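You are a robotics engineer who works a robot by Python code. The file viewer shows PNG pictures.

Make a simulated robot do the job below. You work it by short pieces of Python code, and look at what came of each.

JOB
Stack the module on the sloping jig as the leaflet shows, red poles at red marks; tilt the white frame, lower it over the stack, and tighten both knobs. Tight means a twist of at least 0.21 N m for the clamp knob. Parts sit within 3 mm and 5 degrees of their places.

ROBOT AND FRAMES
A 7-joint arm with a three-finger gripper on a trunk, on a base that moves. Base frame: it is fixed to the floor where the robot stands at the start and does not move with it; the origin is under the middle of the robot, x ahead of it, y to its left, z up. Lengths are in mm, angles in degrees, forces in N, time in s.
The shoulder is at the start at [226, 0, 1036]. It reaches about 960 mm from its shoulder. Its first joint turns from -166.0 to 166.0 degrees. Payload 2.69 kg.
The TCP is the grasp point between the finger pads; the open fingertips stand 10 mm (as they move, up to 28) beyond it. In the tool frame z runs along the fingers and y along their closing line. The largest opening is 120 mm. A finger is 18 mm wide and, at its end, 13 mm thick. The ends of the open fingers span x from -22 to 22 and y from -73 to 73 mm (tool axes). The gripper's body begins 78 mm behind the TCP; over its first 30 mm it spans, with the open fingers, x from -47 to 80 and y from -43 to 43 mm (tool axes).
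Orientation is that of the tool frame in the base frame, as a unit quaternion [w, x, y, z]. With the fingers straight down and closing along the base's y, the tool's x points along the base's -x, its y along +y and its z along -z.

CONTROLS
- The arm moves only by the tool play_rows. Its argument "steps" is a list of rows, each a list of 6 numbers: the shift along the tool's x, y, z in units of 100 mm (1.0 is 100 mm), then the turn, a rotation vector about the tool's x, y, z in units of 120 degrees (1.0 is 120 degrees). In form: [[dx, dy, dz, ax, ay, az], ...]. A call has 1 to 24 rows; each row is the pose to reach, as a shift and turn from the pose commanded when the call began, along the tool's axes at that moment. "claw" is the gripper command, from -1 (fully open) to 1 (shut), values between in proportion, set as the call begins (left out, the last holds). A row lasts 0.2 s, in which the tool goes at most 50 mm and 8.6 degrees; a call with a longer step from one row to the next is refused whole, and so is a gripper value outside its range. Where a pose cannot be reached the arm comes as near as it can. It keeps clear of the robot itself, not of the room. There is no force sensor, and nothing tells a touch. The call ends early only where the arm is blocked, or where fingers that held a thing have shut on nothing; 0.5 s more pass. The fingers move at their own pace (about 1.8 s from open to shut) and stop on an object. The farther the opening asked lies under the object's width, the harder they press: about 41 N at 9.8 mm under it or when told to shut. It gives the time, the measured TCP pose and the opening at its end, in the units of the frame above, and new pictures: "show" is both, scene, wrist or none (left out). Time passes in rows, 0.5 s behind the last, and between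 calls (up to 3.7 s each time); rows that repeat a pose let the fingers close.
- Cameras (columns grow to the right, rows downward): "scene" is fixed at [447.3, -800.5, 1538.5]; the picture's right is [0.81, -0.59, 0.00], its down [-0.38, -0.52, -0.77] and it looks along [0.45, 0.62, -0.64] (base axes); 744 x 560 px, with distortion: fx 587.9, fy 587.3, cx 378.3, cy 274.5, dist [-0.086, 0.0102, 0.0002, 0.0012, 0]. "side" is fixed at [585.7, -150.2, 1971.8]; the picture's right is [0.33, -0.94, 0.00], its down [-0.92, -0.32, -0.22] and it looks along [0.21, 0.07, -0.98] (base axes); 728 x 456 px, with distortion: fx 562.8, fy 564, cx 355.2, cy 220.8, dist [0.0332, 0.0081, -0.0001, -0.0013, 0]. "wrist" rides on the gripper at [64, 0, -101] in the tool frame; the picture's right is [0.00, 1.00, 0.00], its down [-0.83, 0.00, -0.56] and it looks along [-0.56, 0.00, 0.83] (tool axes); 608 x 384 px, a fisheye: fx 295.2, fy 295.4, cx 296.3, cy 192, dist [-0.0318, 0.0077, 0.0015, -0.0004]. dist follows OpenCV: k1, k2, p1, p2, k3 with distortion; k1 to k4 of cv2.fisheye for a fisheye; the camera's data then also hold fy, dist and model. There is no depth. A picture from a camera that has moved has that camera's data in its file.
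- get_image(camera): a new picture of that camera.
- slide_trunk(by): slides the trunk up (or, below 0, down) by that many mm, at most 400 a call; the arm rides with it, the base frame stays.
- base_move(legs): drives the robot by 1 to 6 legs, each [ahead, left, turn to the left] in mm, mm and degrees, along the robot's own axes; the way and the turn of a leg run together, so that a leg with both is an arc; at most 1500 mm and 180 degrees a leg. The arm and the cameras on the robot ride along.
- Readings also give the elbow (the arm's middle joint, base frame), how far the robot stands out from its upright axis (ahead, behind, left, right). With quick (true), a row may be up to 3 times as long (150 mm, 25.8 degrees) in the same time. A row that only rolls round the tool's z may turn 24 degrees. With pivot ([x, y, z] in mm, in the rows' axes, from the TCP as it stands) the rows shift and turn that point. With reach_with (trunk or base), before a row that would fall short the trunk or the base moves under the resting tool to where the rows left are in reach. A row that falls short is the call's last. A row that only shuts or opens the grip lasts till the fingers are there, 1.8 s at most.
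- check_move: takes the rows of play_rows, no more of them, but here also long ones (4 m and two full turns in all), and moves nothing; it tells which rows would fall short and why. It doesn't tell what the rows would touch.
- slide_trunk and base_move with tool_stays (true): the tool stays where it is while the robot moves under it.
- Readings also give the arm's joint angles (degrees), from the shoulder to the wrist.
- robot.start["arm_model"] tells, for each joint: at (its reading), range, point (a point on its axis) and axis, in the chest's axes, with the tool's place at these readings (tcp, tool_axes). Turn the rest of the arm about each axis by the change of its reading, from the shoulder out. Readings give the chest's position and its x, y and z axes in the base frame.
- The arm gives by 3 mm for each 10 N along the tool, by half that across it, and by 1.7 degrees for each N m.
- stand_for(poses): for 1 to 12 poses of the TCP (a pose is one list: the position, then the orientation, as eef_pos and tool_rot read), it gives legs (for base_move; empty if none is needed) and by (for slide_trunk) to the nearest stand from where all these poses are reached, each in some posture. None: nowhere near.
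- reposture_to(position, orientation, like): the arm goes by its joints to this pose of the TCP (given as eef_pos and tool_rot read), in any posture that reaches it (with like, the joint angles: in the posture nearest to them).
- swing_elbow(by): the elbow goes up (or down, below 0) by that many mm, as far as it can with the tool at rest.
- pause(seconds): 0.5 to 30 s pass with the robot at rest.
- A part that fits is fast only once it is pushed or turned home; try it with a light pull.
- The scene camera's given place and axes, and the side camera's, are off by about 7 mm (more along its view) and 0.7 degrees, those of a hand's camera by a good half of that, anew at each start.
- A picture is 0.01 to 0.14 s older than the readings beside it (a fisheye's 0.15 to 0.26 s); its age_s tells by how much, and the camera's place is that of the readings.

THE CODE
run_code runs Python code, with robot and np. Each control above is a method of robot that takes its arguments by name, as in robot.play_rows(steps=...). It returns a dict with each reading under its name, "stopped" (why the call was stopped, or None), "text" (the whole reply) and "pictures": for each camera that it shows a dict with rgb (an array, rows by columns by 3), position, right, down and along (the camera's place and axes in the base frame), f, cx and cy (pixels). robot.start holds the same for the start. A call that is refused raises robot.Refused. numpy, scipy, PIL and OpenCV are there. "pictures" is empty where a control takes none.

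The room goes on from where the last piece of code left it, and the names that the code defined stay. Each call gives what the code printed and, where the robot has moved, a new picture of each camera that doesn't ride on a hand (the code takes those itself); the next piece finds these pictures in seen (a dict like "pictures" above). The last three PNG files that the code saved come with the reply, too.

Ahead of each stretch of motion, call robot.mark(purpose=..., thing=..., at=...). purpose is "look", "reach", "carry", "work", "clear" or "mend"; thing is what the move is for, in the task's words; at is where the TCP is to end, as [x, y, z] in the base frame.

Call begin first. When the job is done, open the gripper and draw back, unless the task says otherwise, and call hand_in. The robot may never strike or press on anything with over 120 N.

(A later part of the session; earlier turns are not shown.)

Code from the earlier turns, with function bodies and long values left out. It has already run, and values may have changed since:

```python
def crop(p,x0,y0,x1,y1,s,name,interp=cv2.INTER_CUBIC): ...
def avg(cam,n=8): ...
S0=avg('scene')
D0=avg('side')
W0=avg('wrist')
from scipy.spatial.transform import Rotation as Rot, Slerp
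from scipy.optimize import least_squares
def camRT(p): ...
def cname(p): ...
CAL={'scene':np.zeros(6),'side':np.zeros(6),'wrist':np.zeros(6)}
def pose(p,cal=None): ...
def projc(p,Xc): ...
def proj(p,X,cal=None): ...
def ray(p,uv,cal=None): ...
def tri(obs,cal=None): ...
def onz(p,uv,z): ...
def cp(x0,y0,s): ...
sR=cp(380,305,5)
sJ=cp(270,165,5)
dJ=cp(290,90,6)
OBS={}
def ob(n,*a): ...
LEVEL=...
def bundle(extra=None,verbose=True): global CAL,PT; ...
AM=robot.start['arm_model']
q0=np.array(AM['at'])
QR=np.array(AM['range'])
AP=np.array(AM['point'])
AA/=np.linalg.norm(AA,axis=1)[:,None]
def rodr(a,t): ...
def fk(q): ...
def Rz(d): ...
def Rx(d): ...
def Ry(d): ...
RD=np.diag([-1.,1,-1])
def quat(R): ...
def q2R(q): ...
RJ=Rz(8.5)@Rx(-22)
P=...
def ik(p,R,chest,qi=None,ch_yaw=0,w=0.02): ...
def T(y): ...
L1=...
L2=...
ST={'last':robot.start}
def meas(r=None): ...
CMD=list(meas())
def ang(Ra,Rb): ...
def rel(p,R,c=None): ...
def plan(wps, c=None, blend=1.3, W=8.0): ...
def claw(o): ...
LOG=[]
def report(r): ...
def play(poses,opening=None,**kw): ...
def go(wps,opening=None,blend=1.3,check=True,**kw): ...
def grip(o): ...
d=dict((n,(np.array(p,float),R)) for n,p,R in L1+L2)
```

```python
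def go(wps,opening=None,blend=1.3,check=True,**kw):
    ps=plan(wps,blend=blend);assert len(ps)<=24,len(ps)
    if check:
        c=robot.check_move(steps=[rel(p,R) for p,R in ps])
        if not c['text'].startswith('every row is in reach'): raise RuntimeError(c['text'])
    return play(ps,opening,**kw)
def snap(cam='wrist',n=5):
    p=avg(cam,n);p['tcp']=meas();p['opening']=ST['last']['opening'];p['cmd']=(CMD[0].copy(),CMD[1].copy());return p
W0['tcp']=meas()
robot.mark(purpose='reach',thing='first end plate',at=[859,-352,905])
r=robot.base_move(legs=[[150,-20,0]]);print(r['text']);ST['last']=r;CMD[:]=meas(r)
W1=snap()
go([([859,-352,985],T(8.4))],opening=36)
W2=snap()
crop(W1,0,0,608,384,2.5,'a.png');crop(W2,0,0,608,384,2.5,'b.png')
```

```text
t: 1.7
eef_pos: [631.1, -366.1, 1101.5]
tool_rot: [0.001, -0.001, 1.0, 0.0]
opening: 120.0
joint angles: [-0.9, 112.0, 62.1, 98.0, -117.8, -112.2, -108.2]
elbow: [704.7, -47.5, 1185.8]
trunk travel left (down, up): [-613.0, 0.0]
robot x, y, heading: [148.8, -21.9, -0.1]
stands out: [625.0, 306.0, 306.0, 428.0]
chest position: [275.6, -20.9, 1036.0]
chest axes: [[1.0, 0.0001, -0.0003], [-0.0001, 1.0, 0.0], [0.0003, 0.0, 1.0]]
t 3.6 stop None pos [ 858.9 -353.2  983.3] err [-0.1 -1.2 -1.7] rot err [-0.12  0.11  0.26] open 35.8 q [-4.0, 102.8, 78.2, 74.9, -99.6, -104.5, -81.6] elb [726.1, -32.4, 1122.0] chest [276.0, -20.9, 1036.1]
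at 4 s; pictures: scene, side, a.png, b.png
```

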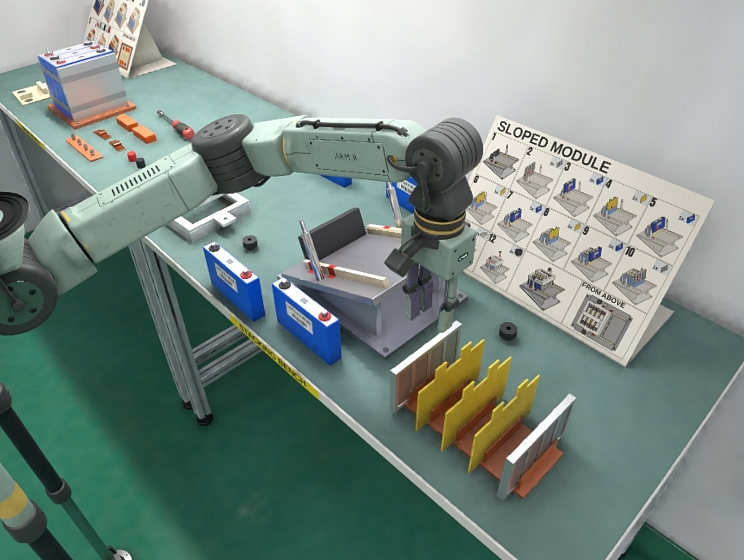

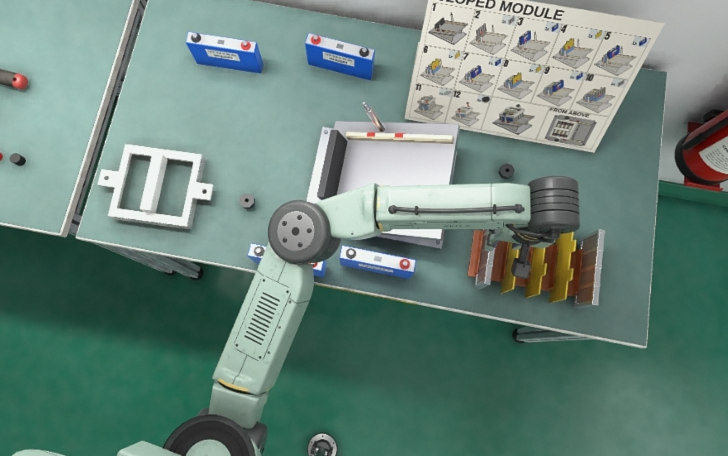

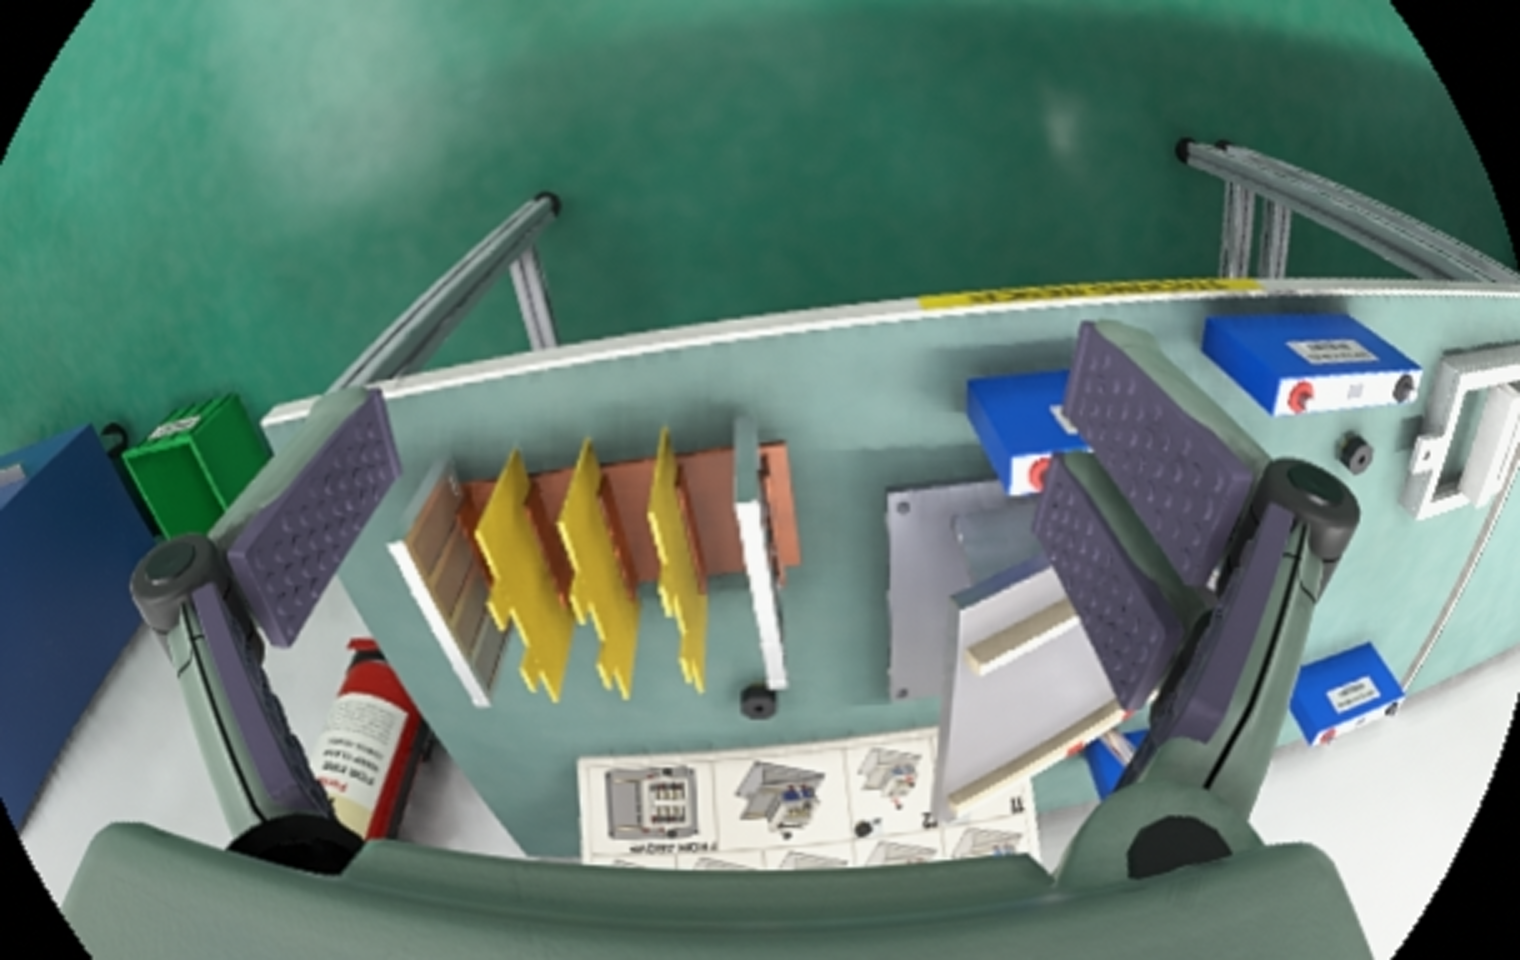

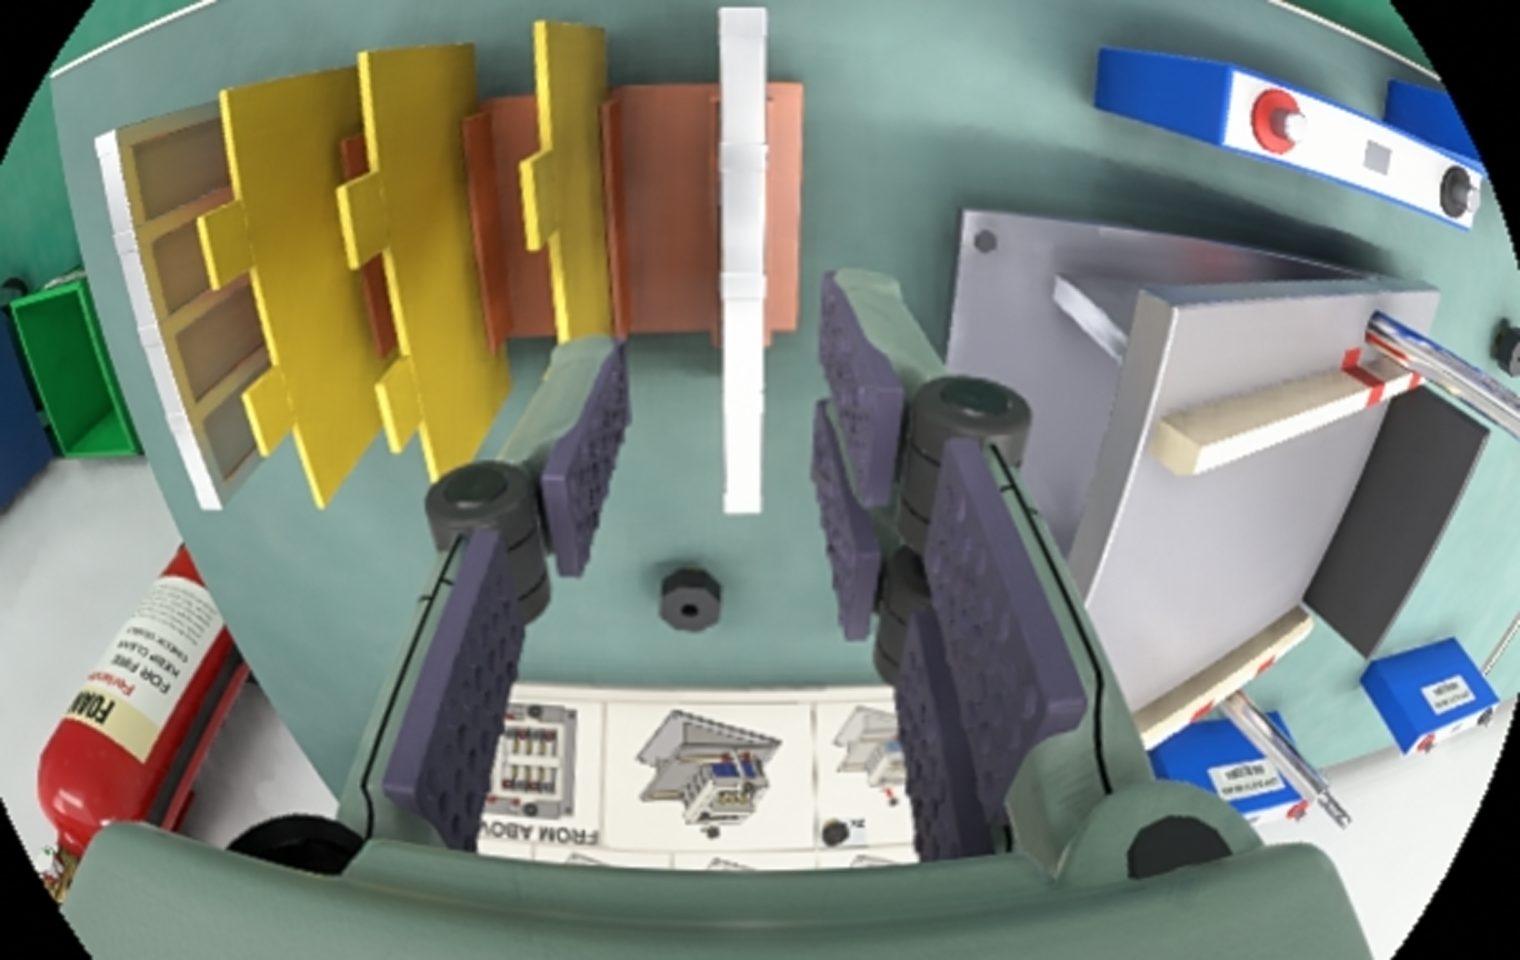

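```python
crop(W2,20,0,340,270,5,'a.png');crop(W2,368,0,608,200,6,'b.png');crop(W2,420,140,608,345,6,'c.png')
```

```text
at 4 s; pictures: a.png, b.png, c.png
```

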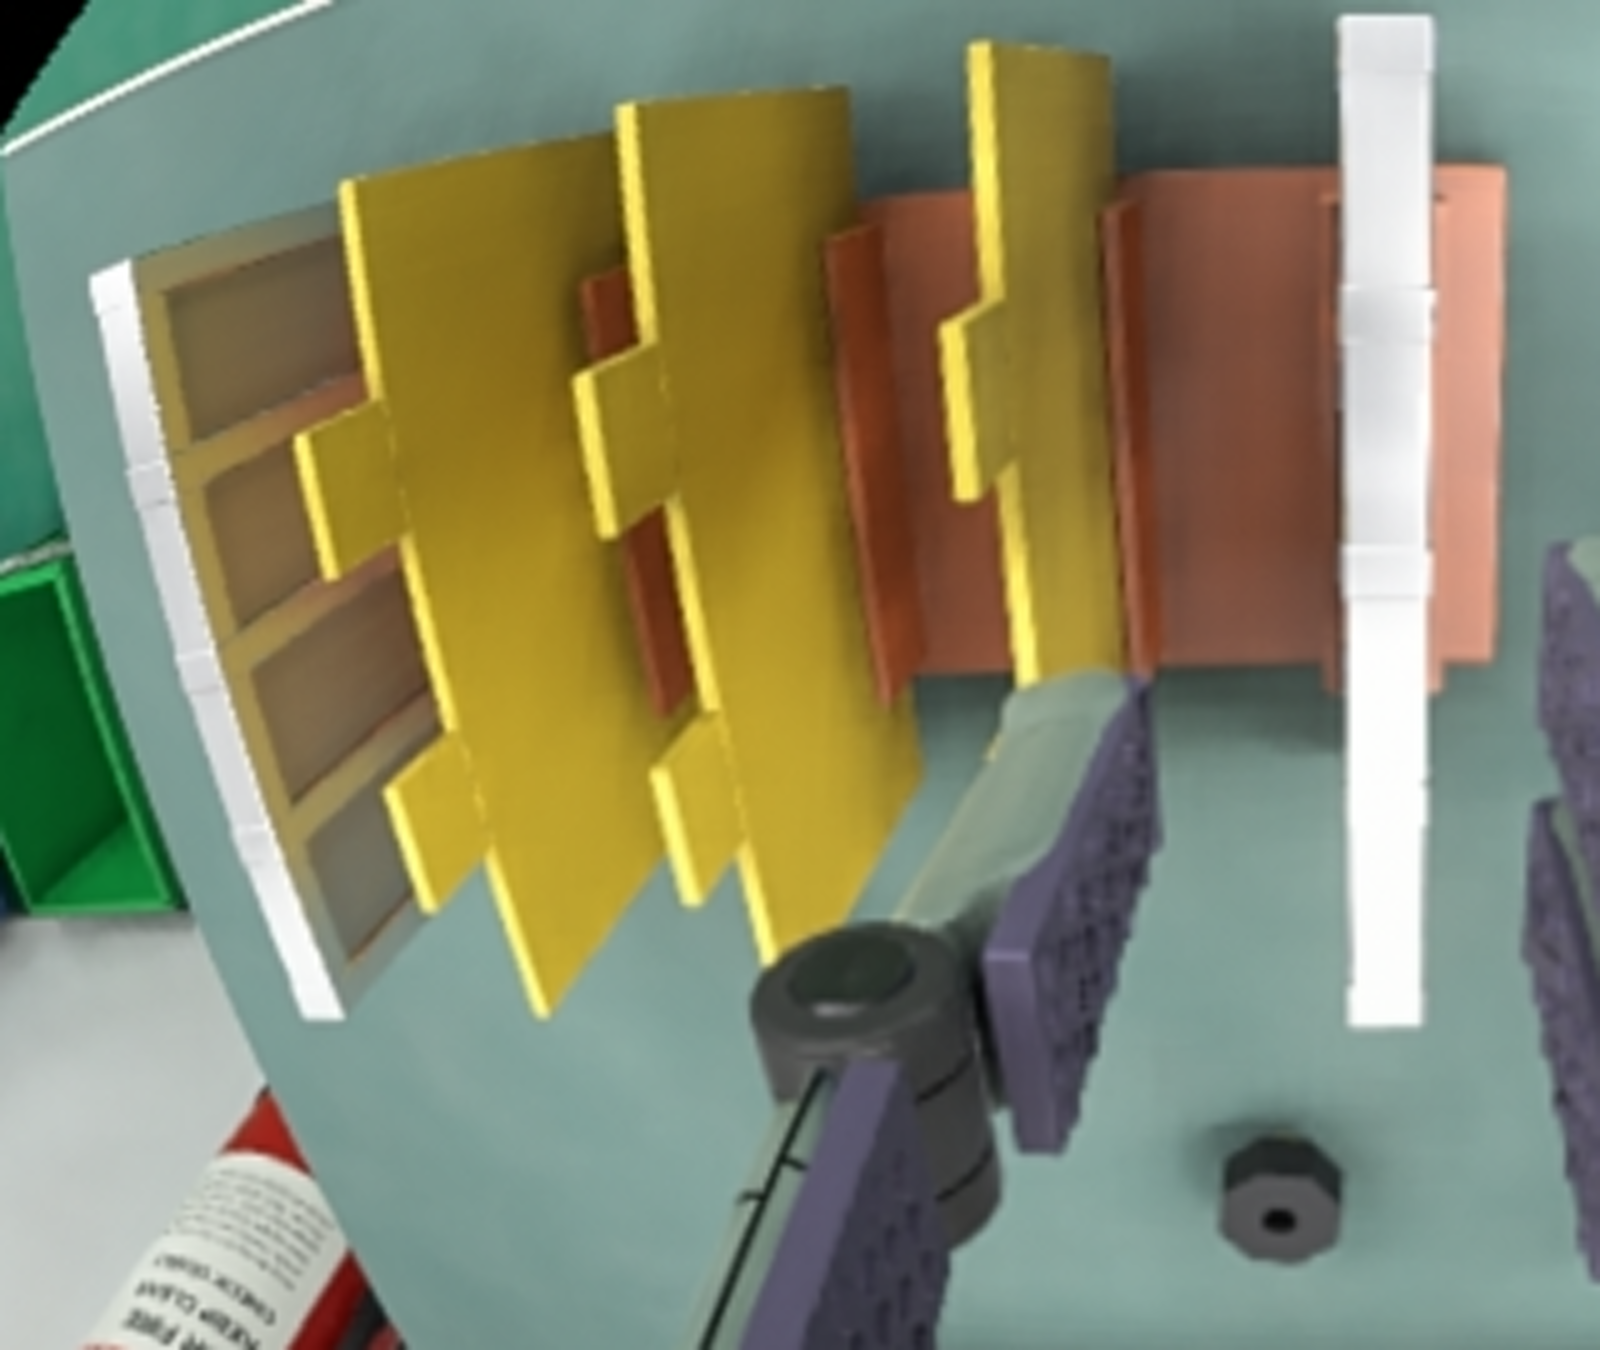

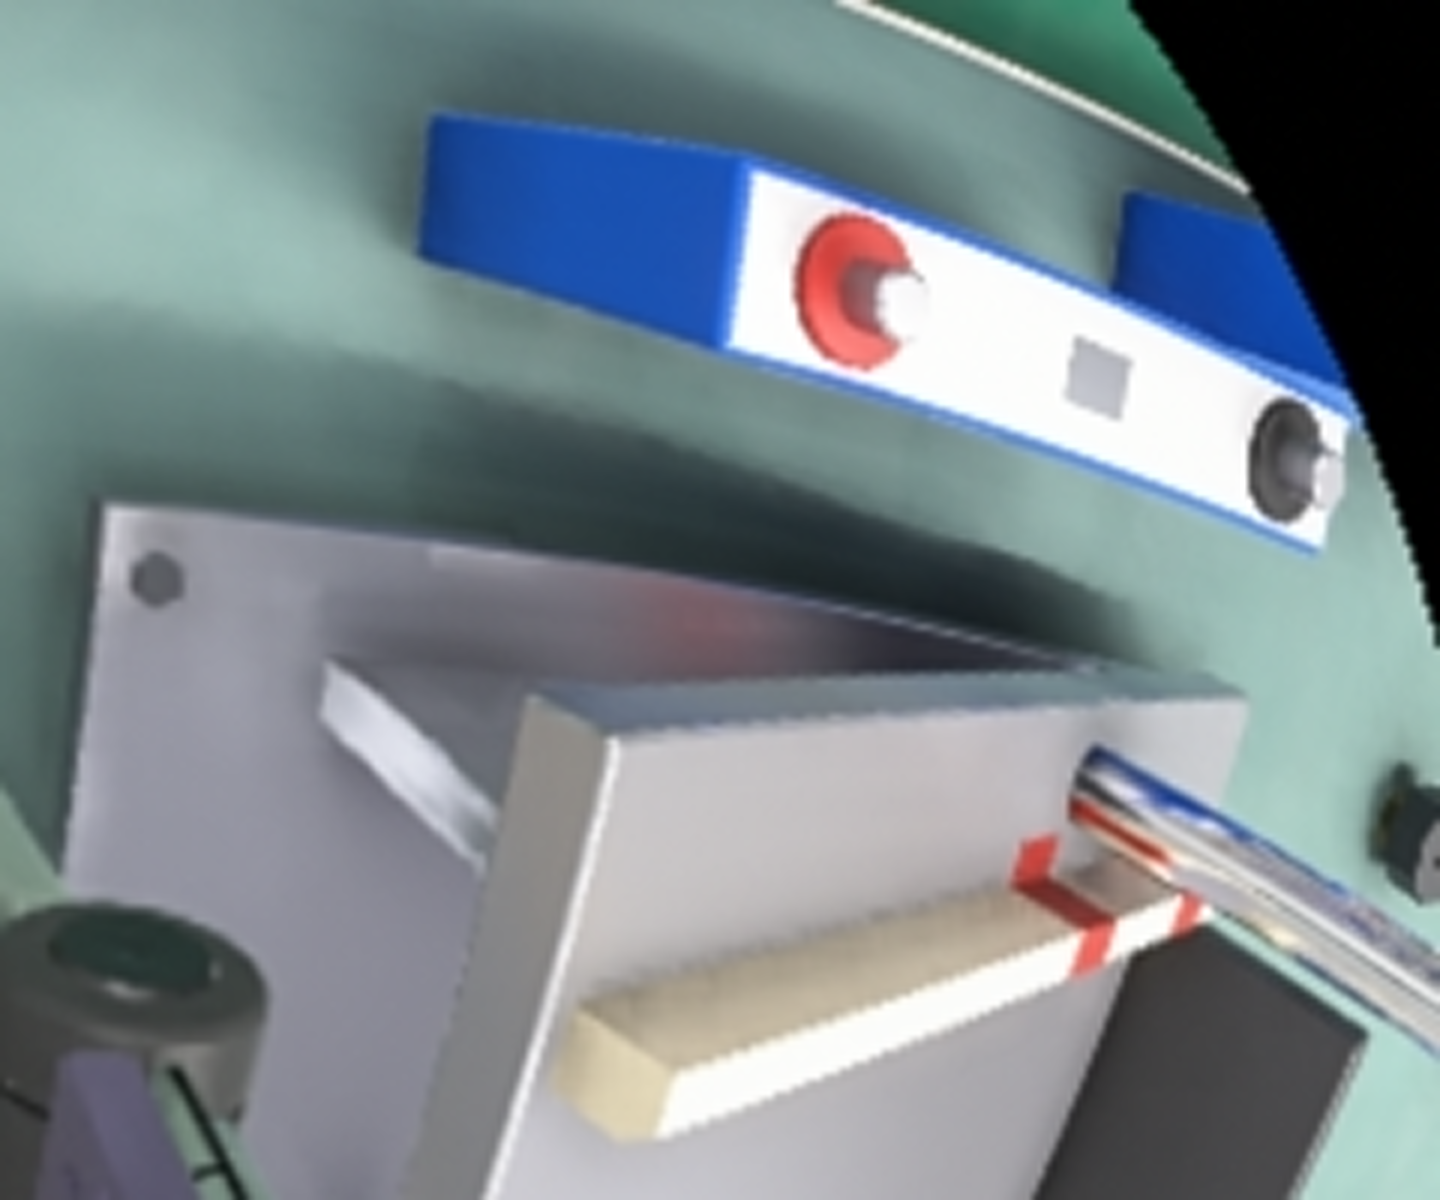

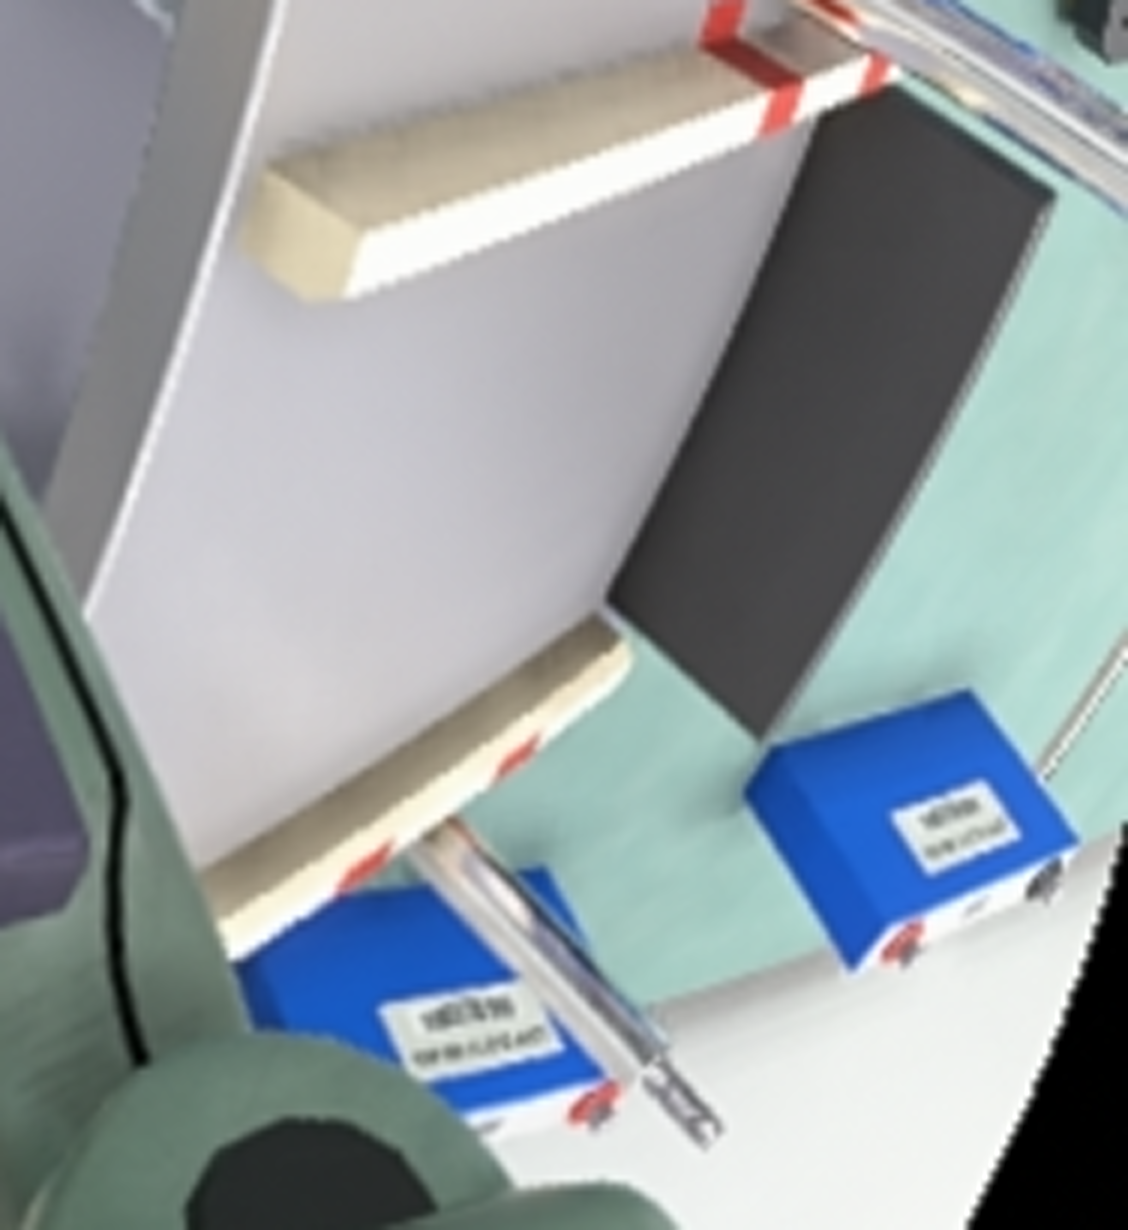

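```python
crop(W1,140,150,440,340,5,'a.png');crop(W1,400,115,608,310,6,'b.png');S2=snap('scene');crop(S2,375,215,485,345,9,'c.png')
```

```text
at 4 s; pictures: a.png, b.png, c.png
```

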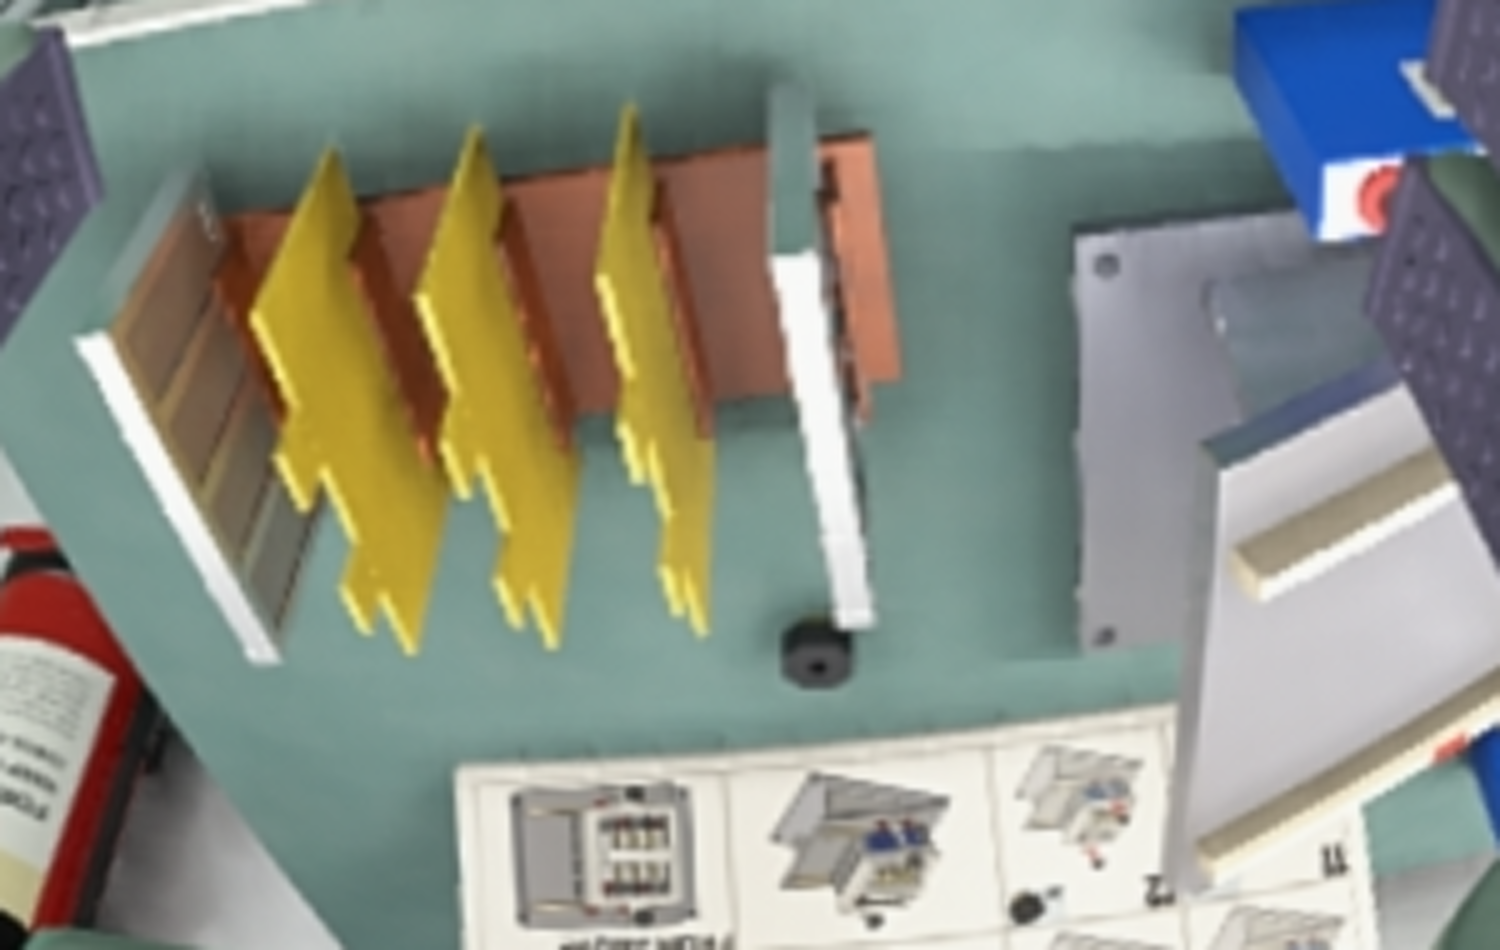

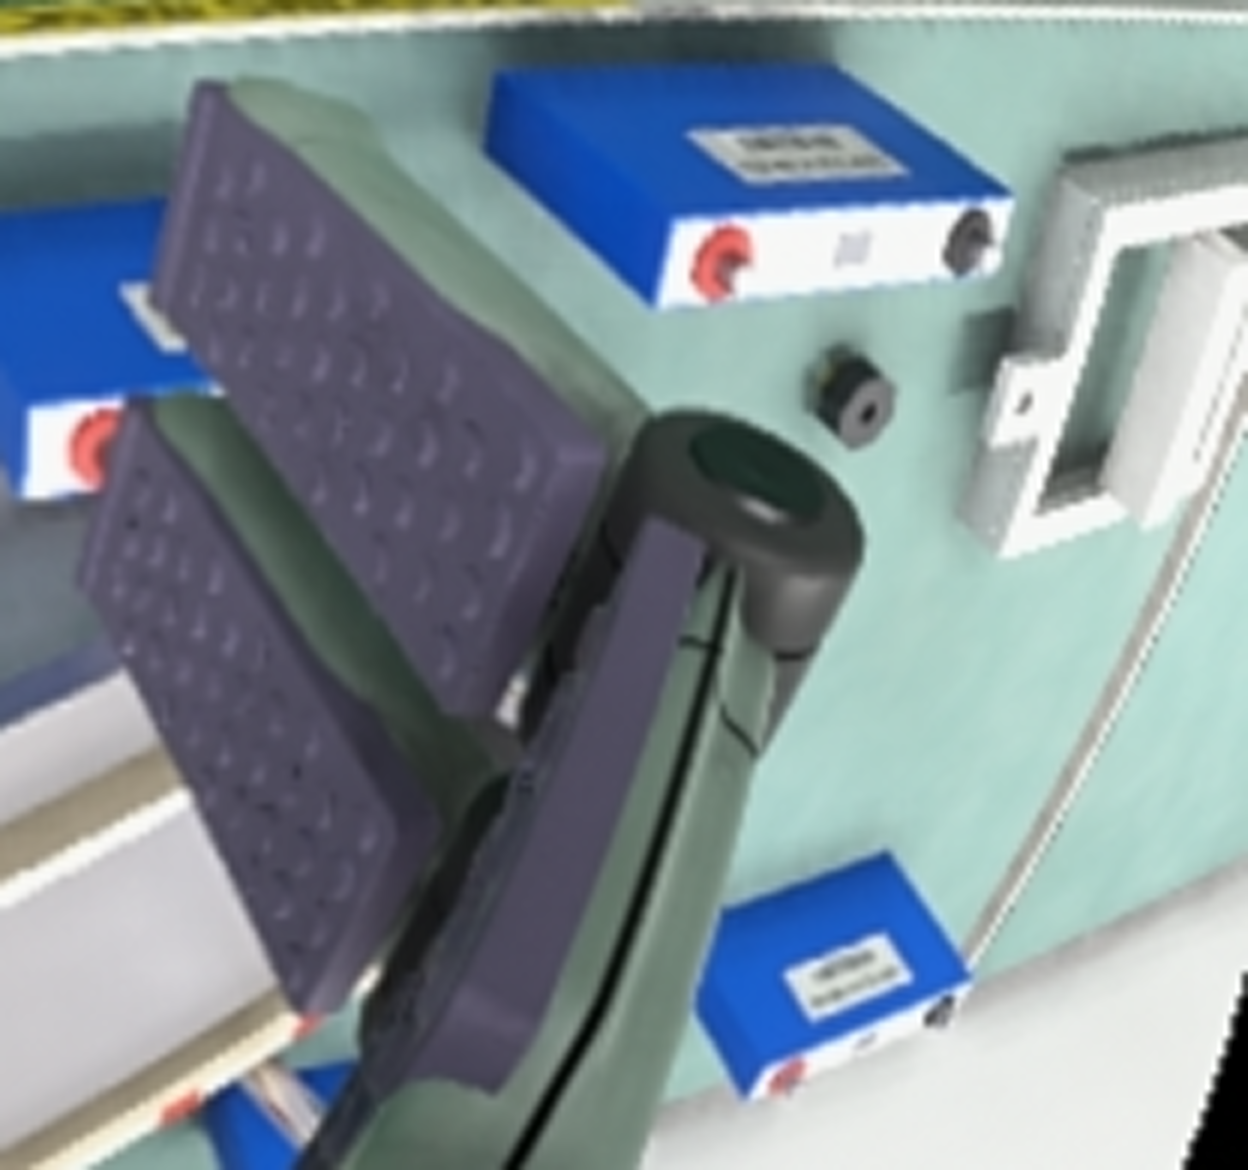

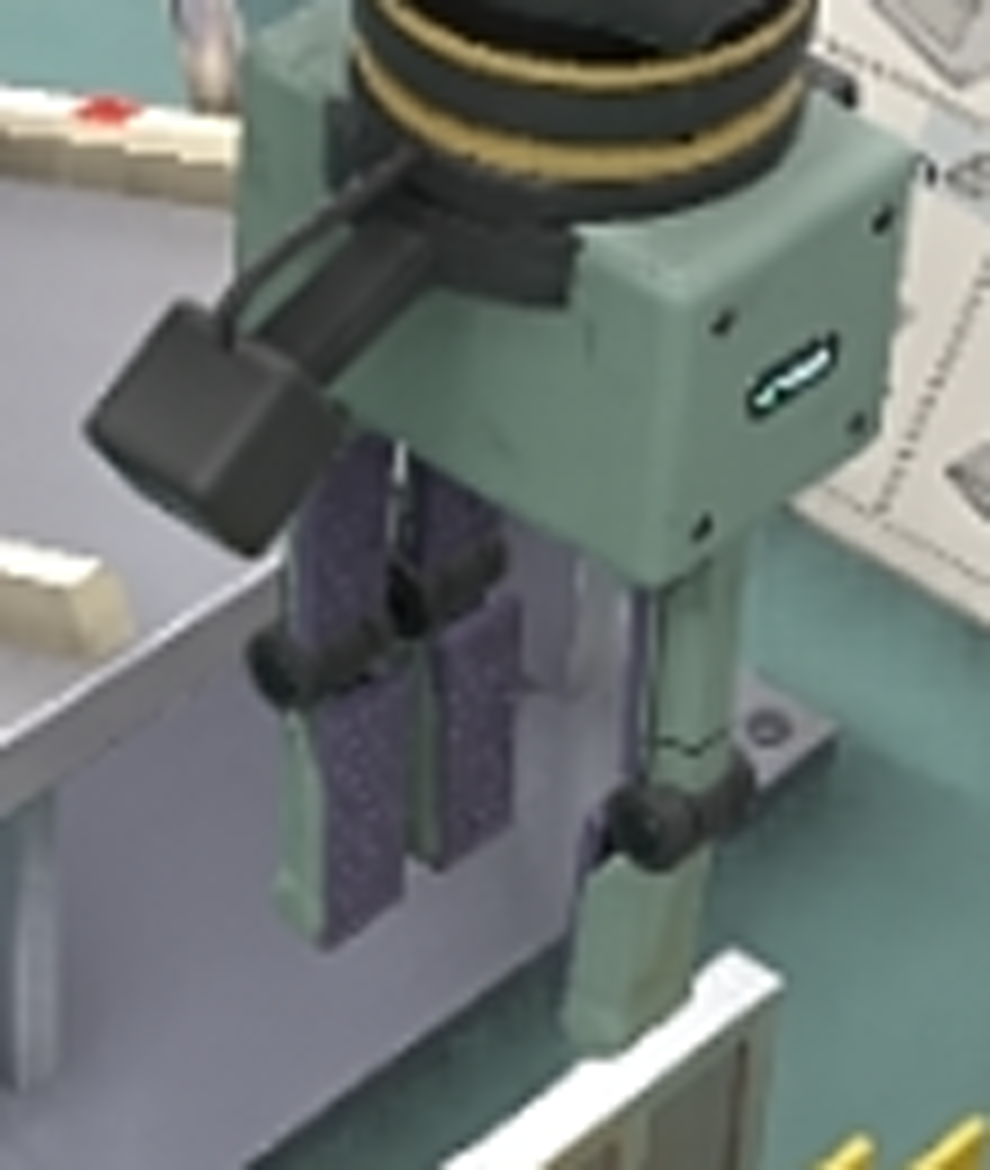

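```python
a=cp(20,0,5);b=cp(368,0,6);c=cp(420,140,6)
for n,u in [('p1_nr',a(1341,17)),('p1_nl',a(1433,17)),('p1_fr',a(1349,1025)),('p1_fl',a(1421,1024)),('p2_nr',a(90,278)),('p2_nl',a(130,260)),('p2_fr',a(303,1019)),('p2_fl',a(344,1019)),
 ('s1_n',a(979,41)),('s2_n',a(625,103)),('s3_n',a(347,181)),('s3_f',a(543,1018)),('k2',a(1279,1220)),
 ('s1_t0',a(952,322)),('s1_t1',a(967,501)),('s2_t0',a(582,374)),('s2_t1',a(609,538)),('s2_t2',a(659,767)),('s2_t3',a(694,906)),('s3_t0',a(301,434)),('s3_t1',a(333,579)),('s3_t2',a(391,789)),('s3_t3',a(430,911)),
 ('ventD',b(1099,379)),('D_nrb',b(432,114)),('screwNR',b(157,578)),('baseNR',b(105,503)),('deckNH',b(611,739)),('deckNL',b(1248,699)),('m3',b(1093,947)),('C_nrb',b(1127,192)),
 ('m2',c(517,758)),('m4',c(362,873)),('postF',c(713,1138)),('wallFB',c(605,600)),('wallFT',c(760,742)),('wallNT',c(1055,195)),('A_nlb',c(970,688)),('A_nl',c(1079,842)),('ventA',c(976,908)),
 ('railNo',c(360,234)),('railNob',c(268,165))]:
    ob(n,(W2,u))
a=cp(140,150,5);b=cp(400,115,6)
for n,u in [('p1_nr',a(773,257)),('p1_nl',a(815,253)),('p1_fr',a(839,628)),('p1_fl',a(873,626)),('p2_nr',a(75,341)),('p2_nl',a(104,335)),('p2_fr',a(251,660)),('p2_fl',a(279,660)),
 ('s1_n',a(602,276)),('s2_n',a(421,293)),('s3_n',a(255,314)),('s3_f',a(412,655)),('s2_f',a(553,649)),('s1_f',a(704,636)),('k2',a(817,667)),
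 ('s1_t0',a(621,425)),('s1_t1',a(639,484)),('s2_t0',a(446,442)),('s2_t1',a(465,499)),('s2_t2',a(498,578)),('s2_t3',a(518,628)),('s3_t0',a(279,455)),('s3_t1',a(305,511)),('s3_t2',a(344,588)),('s3_t3',a(369,634)),
 ('D_nrb',a(1235,10)),('screwNR',a(1105,265)),('screwFR',a(1104,636)),('baseNR',a(1075,237)),('deckNH',a(1221,470)),('railNo',a(1260,579)),('railNob',a(1236,547)),
 ('ventC',b(852,248)),('C_nrb',b(497,73)),('k1',b(869,411)),('fhR',b(1024,402)),('f_fr',b(1002,556)),('f_nr',b(1105,210)),('A_nlb',b(888,850)),('A_nl',b(973,976)),('ventA',b(866,1041)),('m4',b(181,1107))]:
    ob(n,(W1,u))
ob('screwFR',(S0,sJ(951,655)));ob('wallNT',(D0,dJ(203,642)))
for n,u in [('s1_t0',sR(281,323)),('s1_t1',sR(331,283)),('s2_t0',sR(419,420)),('s2_t1',sR(468,381)),('s2_t2',sR(546,313)),('s2_t3',sR(592,274)),('s3_t0',sR(566,527)),('s3_t1',sR(616,484)),('s3_t2',sR(693,410)),('s3_t3',sR(738,371))]: ob(n,(S0,u))
a2=cp(20,0,5);s2=cp(375,215,9)
# finger corners: picture, tool x, side, pixel
FING=[(W1,22,1,b(193,85)),(W1,4,1,b(150,300)),(W1,-4,1,b(127,402)),(W1,-22,1,b(76,585)),(W1,9,-1,a(62,30)),(W1,-9,-1,a(104,195)),
(W2,9,-1,a2(1152,680)),(W2,-9,-1,a2(1163,830)),(W2,22,1,a2(1547,545)),(W2,4,1,a2(1538,715)),(W2,-4,1,a2(1535,803)),(W2,-22,1,a2(1522,950)),
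(S2,22,1,s2(328,950)),(S2,4,1,s2(405,897)),(S2,-4,1,s2(440,872)),(S2,-22,1,s2(513,825))]
def tcp(p,dn=None):
    t,R=p['tcp'];dn=p.get('dn',np.zeros(6)) if dn is None else dn
    return t+dn[:3],Rot.from_rotvec(np.radians(dn[3:])).as_matrix()@R
def pose(p,cal=None):
    cal=cal or CAL;c=cal[cname(p)]
    R,t=camRT(p)
    R,t=R@Rot.from_rotvec(np.radians(c[3:6])).as_matrix(), t+R@c[:3]
    if p['model']=='fisheye':
        dn=cal.get(id(p),p.get('dn'))
        if dn is not None:
            Q=Rot.from_rotvec(np.radians(dn[3:])).as_matrix();o=p['tcp'][0];R=Q@R;t=o+dn[:3]+Q@(t-o)
    return R,t
FP=np.array([10,27.5,0,1.])
def bundle(verbose=True):
    global CAL,PT,FP
    names=[n for n in OBS if len(OBS[n])>=2]
    X0=np.array([tri(OBS[n])[0] for n in names]);ix={n:i for i,n in enumerate(names)}
    pics={}
    for n in names:
        for p,uv in OBS[n]: pics.setdefault(id(p),[p,[],[]]);pics[id(p)][1].append(ix[n]);pics[id(p)][2].append(uv)
    ws=[v[0] for v in pics.values() if v[0]['model']=='fisheye'];o=22+6*len(ws)
    def res(v,pr=False):
        cal={'scene':v[:6],'side':v[6:12],'wrist':v[12:18]};fp=v[18:22];X=v[o:].reshape(-1,3);r=[]
        for k,w in enumerate(ws): cal[id(w)]=v[22+6*k:28+6*k];r.append(cal[id(w)]/[.4,.4,.4,.08,.08,.08])
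        for p,i,uv in pics.values(): r.append((proj(p,X[i],cal)-np.array(uv)).ravel()/0.35)
        r+= [v[:6]/[5,5,8,.5,.5,.5],v[6:12]/[5,5,8,.5,.5,.5],v[12:18]/[2.5,2.5,4,.28,.28,.28],(fp-[10,27.5,0,1])/[.5,.7,.5,.03]]
        for p,x,s,uv in FING:
            Xt=np.array([x*fp[3],s*(p['opening']/2+fp[2]),fp[0] if p['opening']>110 else fp[1]]);t,R=tcp(p,cal.get(id(p)))
            e=proj(p,t+R@Xt,cal)[0]-uv;r.append(e/1.0)
            if pr: print(x,s,e)
        for L in LEVEL:
            z=X[[ix[n] for n in L],2];r.append((z-z.mean())/0.5)
        return np.concatenate(r)
    s=least_squares(res,np.r_[CAL['scene'],CAL['side'],CAL['wrist'],FP,np.concatenate([w.get('dn',np.zeros(6)) for w in ws]),X0.ravel()],loss='soft_l1',f_scale=2,x_scale='jac')
    v=s.x;CAL={'scene':v[:6],'side':v[6:12],'wrist':v[12:18]};PT=dict(zip(names,v[o:].reshape(-1,3)));FP=v[18:22]
    for k,w in enumerate(ws): w['dn']=v[22+6*k:28+6*k];print('dn',w['dn'])
    sd=np.sqrt(np.diag(np.linalg.inv(s.jac.T@s.jac)))
    print(CAL,FP,s.cost,len(s.fun),sd[:22])
    if verbose:
        res(v,True)
        for n in names: print(n,PT[n],np.abs(tri(OBS[n])[1]).max().round(2))
for w in (W0,W1,W2):
    R,t=camRT(w);print(w['tcp'][1].T@(t-w['tcp'][0]),(w['tcp'][1].T@R).round(4).tolist())
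bundle()
```

```text
[  62.7    -0.77 -100.53] [[0.0001, -0.8323, -0.5543], [1.0, -0.0011, 0.0019], [-0.0022, -0.5543, 0.8323]]
[  63.7    -1.67 -102.23] [[0.0026, -0.8318, -0.555], [1.0, 0.0024, 0.0011], [0.0005, -0.555, 0.8318]]
[  62.75   -2.15 -100.09] [[0.0034, -0.8294, -0.5586], [1.0, 0.0037, 0.0007], [0.0015, -0.5586, 0.8294]]
dn [0.03 0.41 0.18 0.07 0.13 0.03]
dn [ 0.02 -0.12 -0.17  0.05 -0.03 -0.08]
dn [ 0.05 -0.    0.24 -0.11 -0.09  0.02]
{'scene': array([-2.57,  1.45, -0.89,  0.42, -0.1 , -0.02]), 'side': array([ 1.22,  4.06,  1.93,  0.23,  0.52, -0.26]), 'wrist': array([ 5.09, -0.74,  5.79, -0.07,  0.13,  0.1 ])} [ 9.6  28.07 -0.21  0.97] 102.21869218355461 577 [1.37 1.11 1.47 0.06 0.09 0.09 2.49 2.98 1.86 0.15 0.13 0.1  0.26 0.35 0.84 0.08 0.08 0.09 0.49 0.58 0.25 0.01]
22 1 [-0.45  0.06]
4 1 [-1.1   0.88]
-4 1 [-0.86 -1.1 ]
-22 1 [-0.48 -0.82]
9 -1 [-0.33  0.48]
-9 -1 [-0.13  0.72]
9 -1 [-0.01 -1.57]
-9 -1 [0.35 1.95]
22 1 [ 0.61 -1.09]
4 1 [0.51 1.06]
-4 1 [ 0.23 -1.58]
-22 1 [ 0.84 -0.02]
22 1 [ 0.05 -0.79]
4 1 [-0.13 -0.77]
-4 1 [-0.36 -0.56]
-22 1 [-0.36 -1.02]
ventA [1093.26  314.71  887.73] 0.19
ventB [1168.55   75.91  887.72] 0.13
ventC [710.    24.01 887.61] 0.2
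ventD [ 765.65 -145.76  887.69] 0.2
A_nl [1068.01  384.23  886.23] 0.25
A_nr [1095.    241.09  886.5 ] 0.01
A_fr [1119.49  244.86  886.58] 0.32
A_nrb [1094.34  240.06  797.35] 0.01
A_nlb [1067.74  383.45  797.33] 0.17
B_nl [1151.33  148.06  886.41] 0.37
B_nr [1161.7     1.49  886.37] 0.12
B_fr [1187.2     4.04  886.54] 0.11
B_nrb [1161.99    0.63  797.56] 0.13
C_nl [688.02  95.23 886.4 ] 0.3
C_nr [707.77 -50.77 886.51] 0.09
C_fr [732.54 -47.43 886.56] 0.03
C_nrb [707.27 -50.71 797.4 ] 0.39
D_nl [742.68 -74.69 886.34] 0.04
D_nr [ 763.65 -220.23  886.35] 0.35
D_fr [ 788.77 -216.34  886.83] 0.13
D_nrb [ 763.1  -220.41  797.31] 0.39
k1 [803.44 156.4  817.77] 0.26
k2 [1050.77 -346.13  817.72] 0.24
fhL [750.25 445.58 828.29] 0.21
fhR [790.36 243.7  828.08] 0.14
f_nl [676.5  408.87 827.51] 0.15
f_nr [709.97 247.7  827.51] 0.46
f_fr [862.94 279.84 828.08] 0.71
f_fl [831.21 440.27 828.44] 0.06
bar_nl [708.35 341.46 853.81] 0.04
bar_nr [713.27 320.87 852.85] 0.17
bar_fr [829.33 343.87 855.27] 0.41
postF [1024.73  -25.58  976.51] 0.43
postN [820.69 -55.35 976.55] 0.03
m2 [1006.5   -49.39  881.24] 0.1
m4 [1015.35 -105.47  903.33] 0.34
m3 [ 848.2  -101.38  891.21] 0.85
screwNR [ 854.4  -252.99  806.31] 0.19
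deckNH [ 833.72 -245.85  927.94] 0.69
deckFH [1065.2  -209.83  930.07] 0.13
deckNL [797.48   3.2  830.11] 0.44
baseNR [ 843.92 -264.8   806.4 ] 0.43
wallFT [985.86  16.57 898.71] 0.16
wallFB [987.61  -5.36 847.39] 0.42
p1_nl [ 787.71 -353.48  892.4 ] 0.55
p1_nr [ 789.27 -364.31  892.57] 0.45
p1_fl [ 933.55 -332.17  892.46] 0.48
p1_fr [ 935.31 -343.13  892.44] 0.36
p2_nl [ 818.09 -557.02  892.25] 0.88
p2_nr [ 819.72 -567.62  892.64] 0.52
p2_fl [ 964.   -535.74  892.08] 0.52
p2_fr [ 965.21 -546.4   892.73] 0.63
s1_n [ 795.84 -408.42  891.59] 0.29
s1_f [ 941.31 -386.78  890.96] 0.27
s2_n [ 803.29 -458.29  890.47] 0.26
s2_f [ 948.62 -436.63  891.51] 0.29
s3_n [ 810.84 -507.87  890.38] 0.32
s3_f [ 956.29 -486.29  891.21] 0.58
s1_t0 [ 829.83 -403.39  911.6 ] 0.33
s1_t1 [ 851.7  -400.27  911.49] 0.18
s2_t0 [ 837.25 -452.39  912.02] 0.28
s2_t1 [ 859.31 -449.76  911.13] 0.47
s2_t2 [ 892.53 -444.68  911.21] 0.3
s2_t3 [ 914.56 -441.41  911.3 ] 0.24
s3_t0 [ 844.62 -502.    911.53] 0.21
s3_t1 [ 866.59 -499.2   911.01] 0.24
s3_t2 [ 900.45 -494.09  911.23] 0.31
s3_t3 [ 921.94 -491.15  910.97] 0.35
wallNT [841.92  -6.52 901.03] 0.95
railNo [ 863.61 -230.85  941.1 ] 0.26
railNob [ 864.28 -235.25  926.85] 0.3
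screwFR [1047.47 -225.25  807.5 ] 0.07
at 4 s; pictures: none, as the robot has not moved
```

```python
for i in range(3):
    r=robot.get_image(camera='wrist');p=r['pictures']['wrist'];print(r.keys(),p['position'],p['along'].tolist(),p['right'].tolist())
print(W2['position'],W2['tcp'][0],W2['cmd'][0])
MT=np.array([64.,0,-101]);_al=np.array([-0.5560,0,0.8312]);_al/=np.linalg.norm(_al);MR=np.array([[0,1,0],np.cross(_al,[0,1,0]),_al]).T;print(MR)
def fuse(p):
    if 'raw' not in p: p['raw']=(p['tcp'],camRT(p))
    (t1,R1),(Rc,tc)=p['raw'];R2=Rc@MR.T;t2=tc-R2@MT
    R=Rot.from_matrix([R1,R2]).mean().as_matrix();t=(t1+t2)/2
    p['tcp']=(t,R);C=R@MR;p['right'],p['down'],p['along']=C.T;p['position']=t+R@MT
    return p
for w in (W0,W1,W2): fuse(w);w.pop('dn',None);print(w['tcp'][0])
S2['tcp']=W2['tcp']
def snap(cam='wrist',n=5):
    p=avg(cam,n);p['tcp']=meas();p['opening']=ST['last']['opening'];p['cmd']=(CMD[0].copy(),CMD[1].copy());p['q']=ST['last']['joint angles']
    return fuse(p) if cam=='wrist' else p
bundle()
```

```text
dict_keys(['stopped', 'text', 'taken', 'pictures']) [ 797.3 -364.4 1083.5] [0.5511, 0.0813, -0.8304] [-0.145, 0.9895, 0.0007]
dict_keys(['stopped', 'text', 'taken', 'pictures']) [ 797.3 -364.4 1083.5] [0.5511, 0.0813, -0.8304] [-0.145, 0.9895, 0.0007]
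dict_keys(['stopped', 'text', 'taken', 'pictures']) [ 797.3 -364.4 1083.5] [0.5511, 0.0813, -0.8304] [-0.145, 0.9895, 0.0007]
[ 797.3 -364.4 1083.5] [ 858.9 -353.2  983.3] [ 859. -352.  985.]
[[ 0.   -0.83 -0.56]
 [ 1.    0.    0.  ]
 [ 0.   -0.56  0.83]]
[ 481.15 -346.27 1102.3 ]
[ 631.19 -366.88 1102.08]
[ 859.82 -354.12  982.94]
dn [ 0.17  0.23 -0.09  0.04  0.07  0.06]
dn [-0.18 -0.34  0.11  0.04 -0.02 -0.07]
dn [ 0.16  0.08  0.04 -0.06 -0.04 -0.03]
{'scene': array([-1.61,  0.96, -2.03,  0.42, -0.14, -0.05]), 'side': array([ 2.44,  4.34,  0.92,  0.2 ,  0.51, -0.31]), 'wrist': array([ 3.11,  0.24,  4.45, -0.07,  0.19,  0.  ])} [ 9.53 28.32  0.1   0.98] 95.42294786721237 577 [1.35 1.11 1.47 0.06 0.09 0.09 2.51 2.98 1.86 0.15 0.13 0.1  0.25 0.36 0.82 0.08 0.08 0.09 0.5  0.61 0.25 0.01]
22 1 [ 0.44 -0.61]
4 1 [-0.27  0.44]
-4 1 [-0.07 -1.45]
-22 1 [ 0.24 -1.  ]
9 -1 [0.04 0.13]
-9 -1 [0.31 0.61]
9 -1 [-0.25 -0.74]
-9 -1 [0.14 2.4 ]
22 1 [-0.11 -0.11]
4 1 [-0.09  1.62]
-4 1 [-0.32 -1.18]
-22 1 [0.4  0.09]
22 1 [ 0.44 -0.07]
4 1 [ 0.32 -0.13]
-4 1 [0.12 0.05]
-22 1 [ 0.17 -0.49]
ventA [1091.89  313.08  889.55] 0.19
ventB [1167.29   74.62  889.55] 0.12
ventC [709.32  22.36 889.42] 0.24
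ventD [ 765.03 -147.11  889.55] 0.21
A_nl [1066.58  382.55  888.04] 0.23
A_nr [1093.67  239.56  888.32] 0.0
A_fr [1118.13  243.35  888.4 ] 0.31
A_nrb [1092.96  238.48  799.35] 0.01
A_nlb [1066.26  381.68  799.31] 0.15
B_nl [1150.02  146.68  888.23] 0.37
B_nr [1160.52    0.28  888.19] 0.13
B_fr [1185.99    2.85  888.36] 0.11
B_nrb [1160.74   -0.62  799.56] 0.13
C_nl [687.29  93.54 888.22] 0.3
C_nr [707.15 -52.31 888.33] 0.08
C_fr [731.9  -48.95 888.38] 0.03
C_nrb [706.63 -52.32 799.42] 0.33
D_nl [742.05 -76.18 888.16] 0.03
D_nr [ 763.13 -221.55  888.18] 0.36
D_fr [ 788.22 -217.64  888.65] 0.14
D_nrb [ 762.52 -221.78  799.33] 0.39
k1 [802.53 154.68 819.68] 0.24
k2 [1050.   -347.1   819.66] 0.26
fhL [749.08 443.64 830.09] 0.16
fhR [789.38 242.   829.87] 0.21
f_nl [675.48 406.86 829.36] 0.15
f_nr [709.07 245.97 829.21] 0.52
f_fr [861.84 278.15 829.9 ] 0.72
f_fl [829.99 438.31 830.32] 0.06
bar_nl [707.37 339.55 855.63] 0.05
bar_nr [712.3  318.99 854.67] 0.17
bar_fr [828.21 342.03 857.11] 0.41
postF [1023.79  -26.86  978.23] 0.41
postN [819.99 -56.76 978.25] 0.03
m2 [1005.56  -50.68  883.07] 0.1
m4 [1014.45 -106.71  905.16] 0.34
m3 [ 847.47 -102.73  893.09] 0.86
screwNR [ 853.75 -254.25  808.35] 0.21
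deckNH [ 833.14 -247.08  929.8 ] 0.68
deckFH [1064.34 -210.9   931.87] 0.13
deckNL [796.68   1.65 832.08] 0.46
baseNR [ 843.28 -266.06  808.47] 0.41
wallFT [984.89  15.2  900.53] 0.16
wallFB [986.63  -6.72 849.27] 0.42
p1_nl [ 787.24 -354.66  894.33] 0.55
p1_nr [ 788.8  -365.48  894.5 ] 0.49
p1_fl [ 932.89 -333.26  894.41] 0.48
p1_fr [ 934.66 -344.2   894.39] 0.37
p2_nl [ 817.77 -557.96  894.22] 0.8
p2_nr [ 819.4  -568.56  894.61] 0.51
p2_fl [ 963.48 -536.58  894.03] 0.51
p2_fr [ 964.71 -547.22  894.69] 0.62
s1_n [ 795.41 -409.55  893.51] 0.29
s1_f [ 940.69 -387.81  892.92] 0.29
s2_n [ 802.9  -459.36  892.41] 0.26
s2_f [ 948.04 -437.59  893.49] 0.32
s3_n [ 810.48 -508.87  892.34] 0.33
s3_f [ 955.74 -487.18  893.16] 0.63
s1_t0 [ 829.38 -404.5   913.47] 0.32
s1_t1 [ 851.23 -401.35  913.35] 0.18
s2_t0 [ 836.83 -453.44  913.92] 0.28
s2_t1 [ 858.87 -450.78  913.02] 0.47
s2_t2 [ 892.05 -445.68  913.1 ] 0.29
s2_t3 [ 914.05 -442.39  913.19] 0.24
s3_t0 [ 844.24 -502.98  913.45] 0.2
s3_t1 [ 866.18 -500.16  912.92] 0.23
s3_t2 [ 900.   -495.02  913.14] 0.3
s3_t3 [ 921.45 -492.07  912.88] 0.38
wallNT [841.11  -7.98 902.92] 0.94
railNo [ 862.99 -232.08  942.95] 0.3
railNob [ 863.65 -236.48  928.72] 0.27
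screwFR [1046.51 -226.42  809.61] 0.06
at 4 s; pictures: none, as the robot has not moved
```

```python
OFF=np.array([0.5,-1.6,-1.6])
CMD[0]=CMD[0]+OFF   # from here on CMD is my best guess of the true commanded place
robot.mark(purpose='reach',thing='first end plate',at=[860.9,-349.4,900.5])
go([([860.9,-349.4,925],T(8.33),35),([860.9,-349.4,900.5],T(8.33),20)],opening=26)
W3=snap()
grip(0)
W4=snap()
print(W3['tcp'][0],W4['tcp'][0])
crop(W3,0,0,608,384,2,'a.png');crop(W4,0,0,608,384,2,'b.png')
```

```text
t 4.9 stop None pos [ 859.1 -348.6  900.8] err [-1.8  0.8  0.3] rot err [-0.12  0.11  0.19] open 25.8 q [-6.7, 97.3, 83.4, 81.0, -96.2, -97.8, -83.3] elb [733.8, -15.4, 1085.5] chest [275.5, -21.1, 1034.8]
t 5.9 stop None pos [ 859.2 -348.5  900.8] err [-1.7  0.9  0.3] rot err [-0.11 -0.01  0.19] open 12.2 q [-6.7, 97.3, 83.4, 81.0, -96.2, -97.8, -83.3] elb [733.8, -15.4, 1085.5] chest [275.5, -21.0, 1034.8]
[ 859.45 -349.22  900.05] [ 859.5  -349.11  900.06]
at 6 s; pictures: scene, side, a.png, b.png
```

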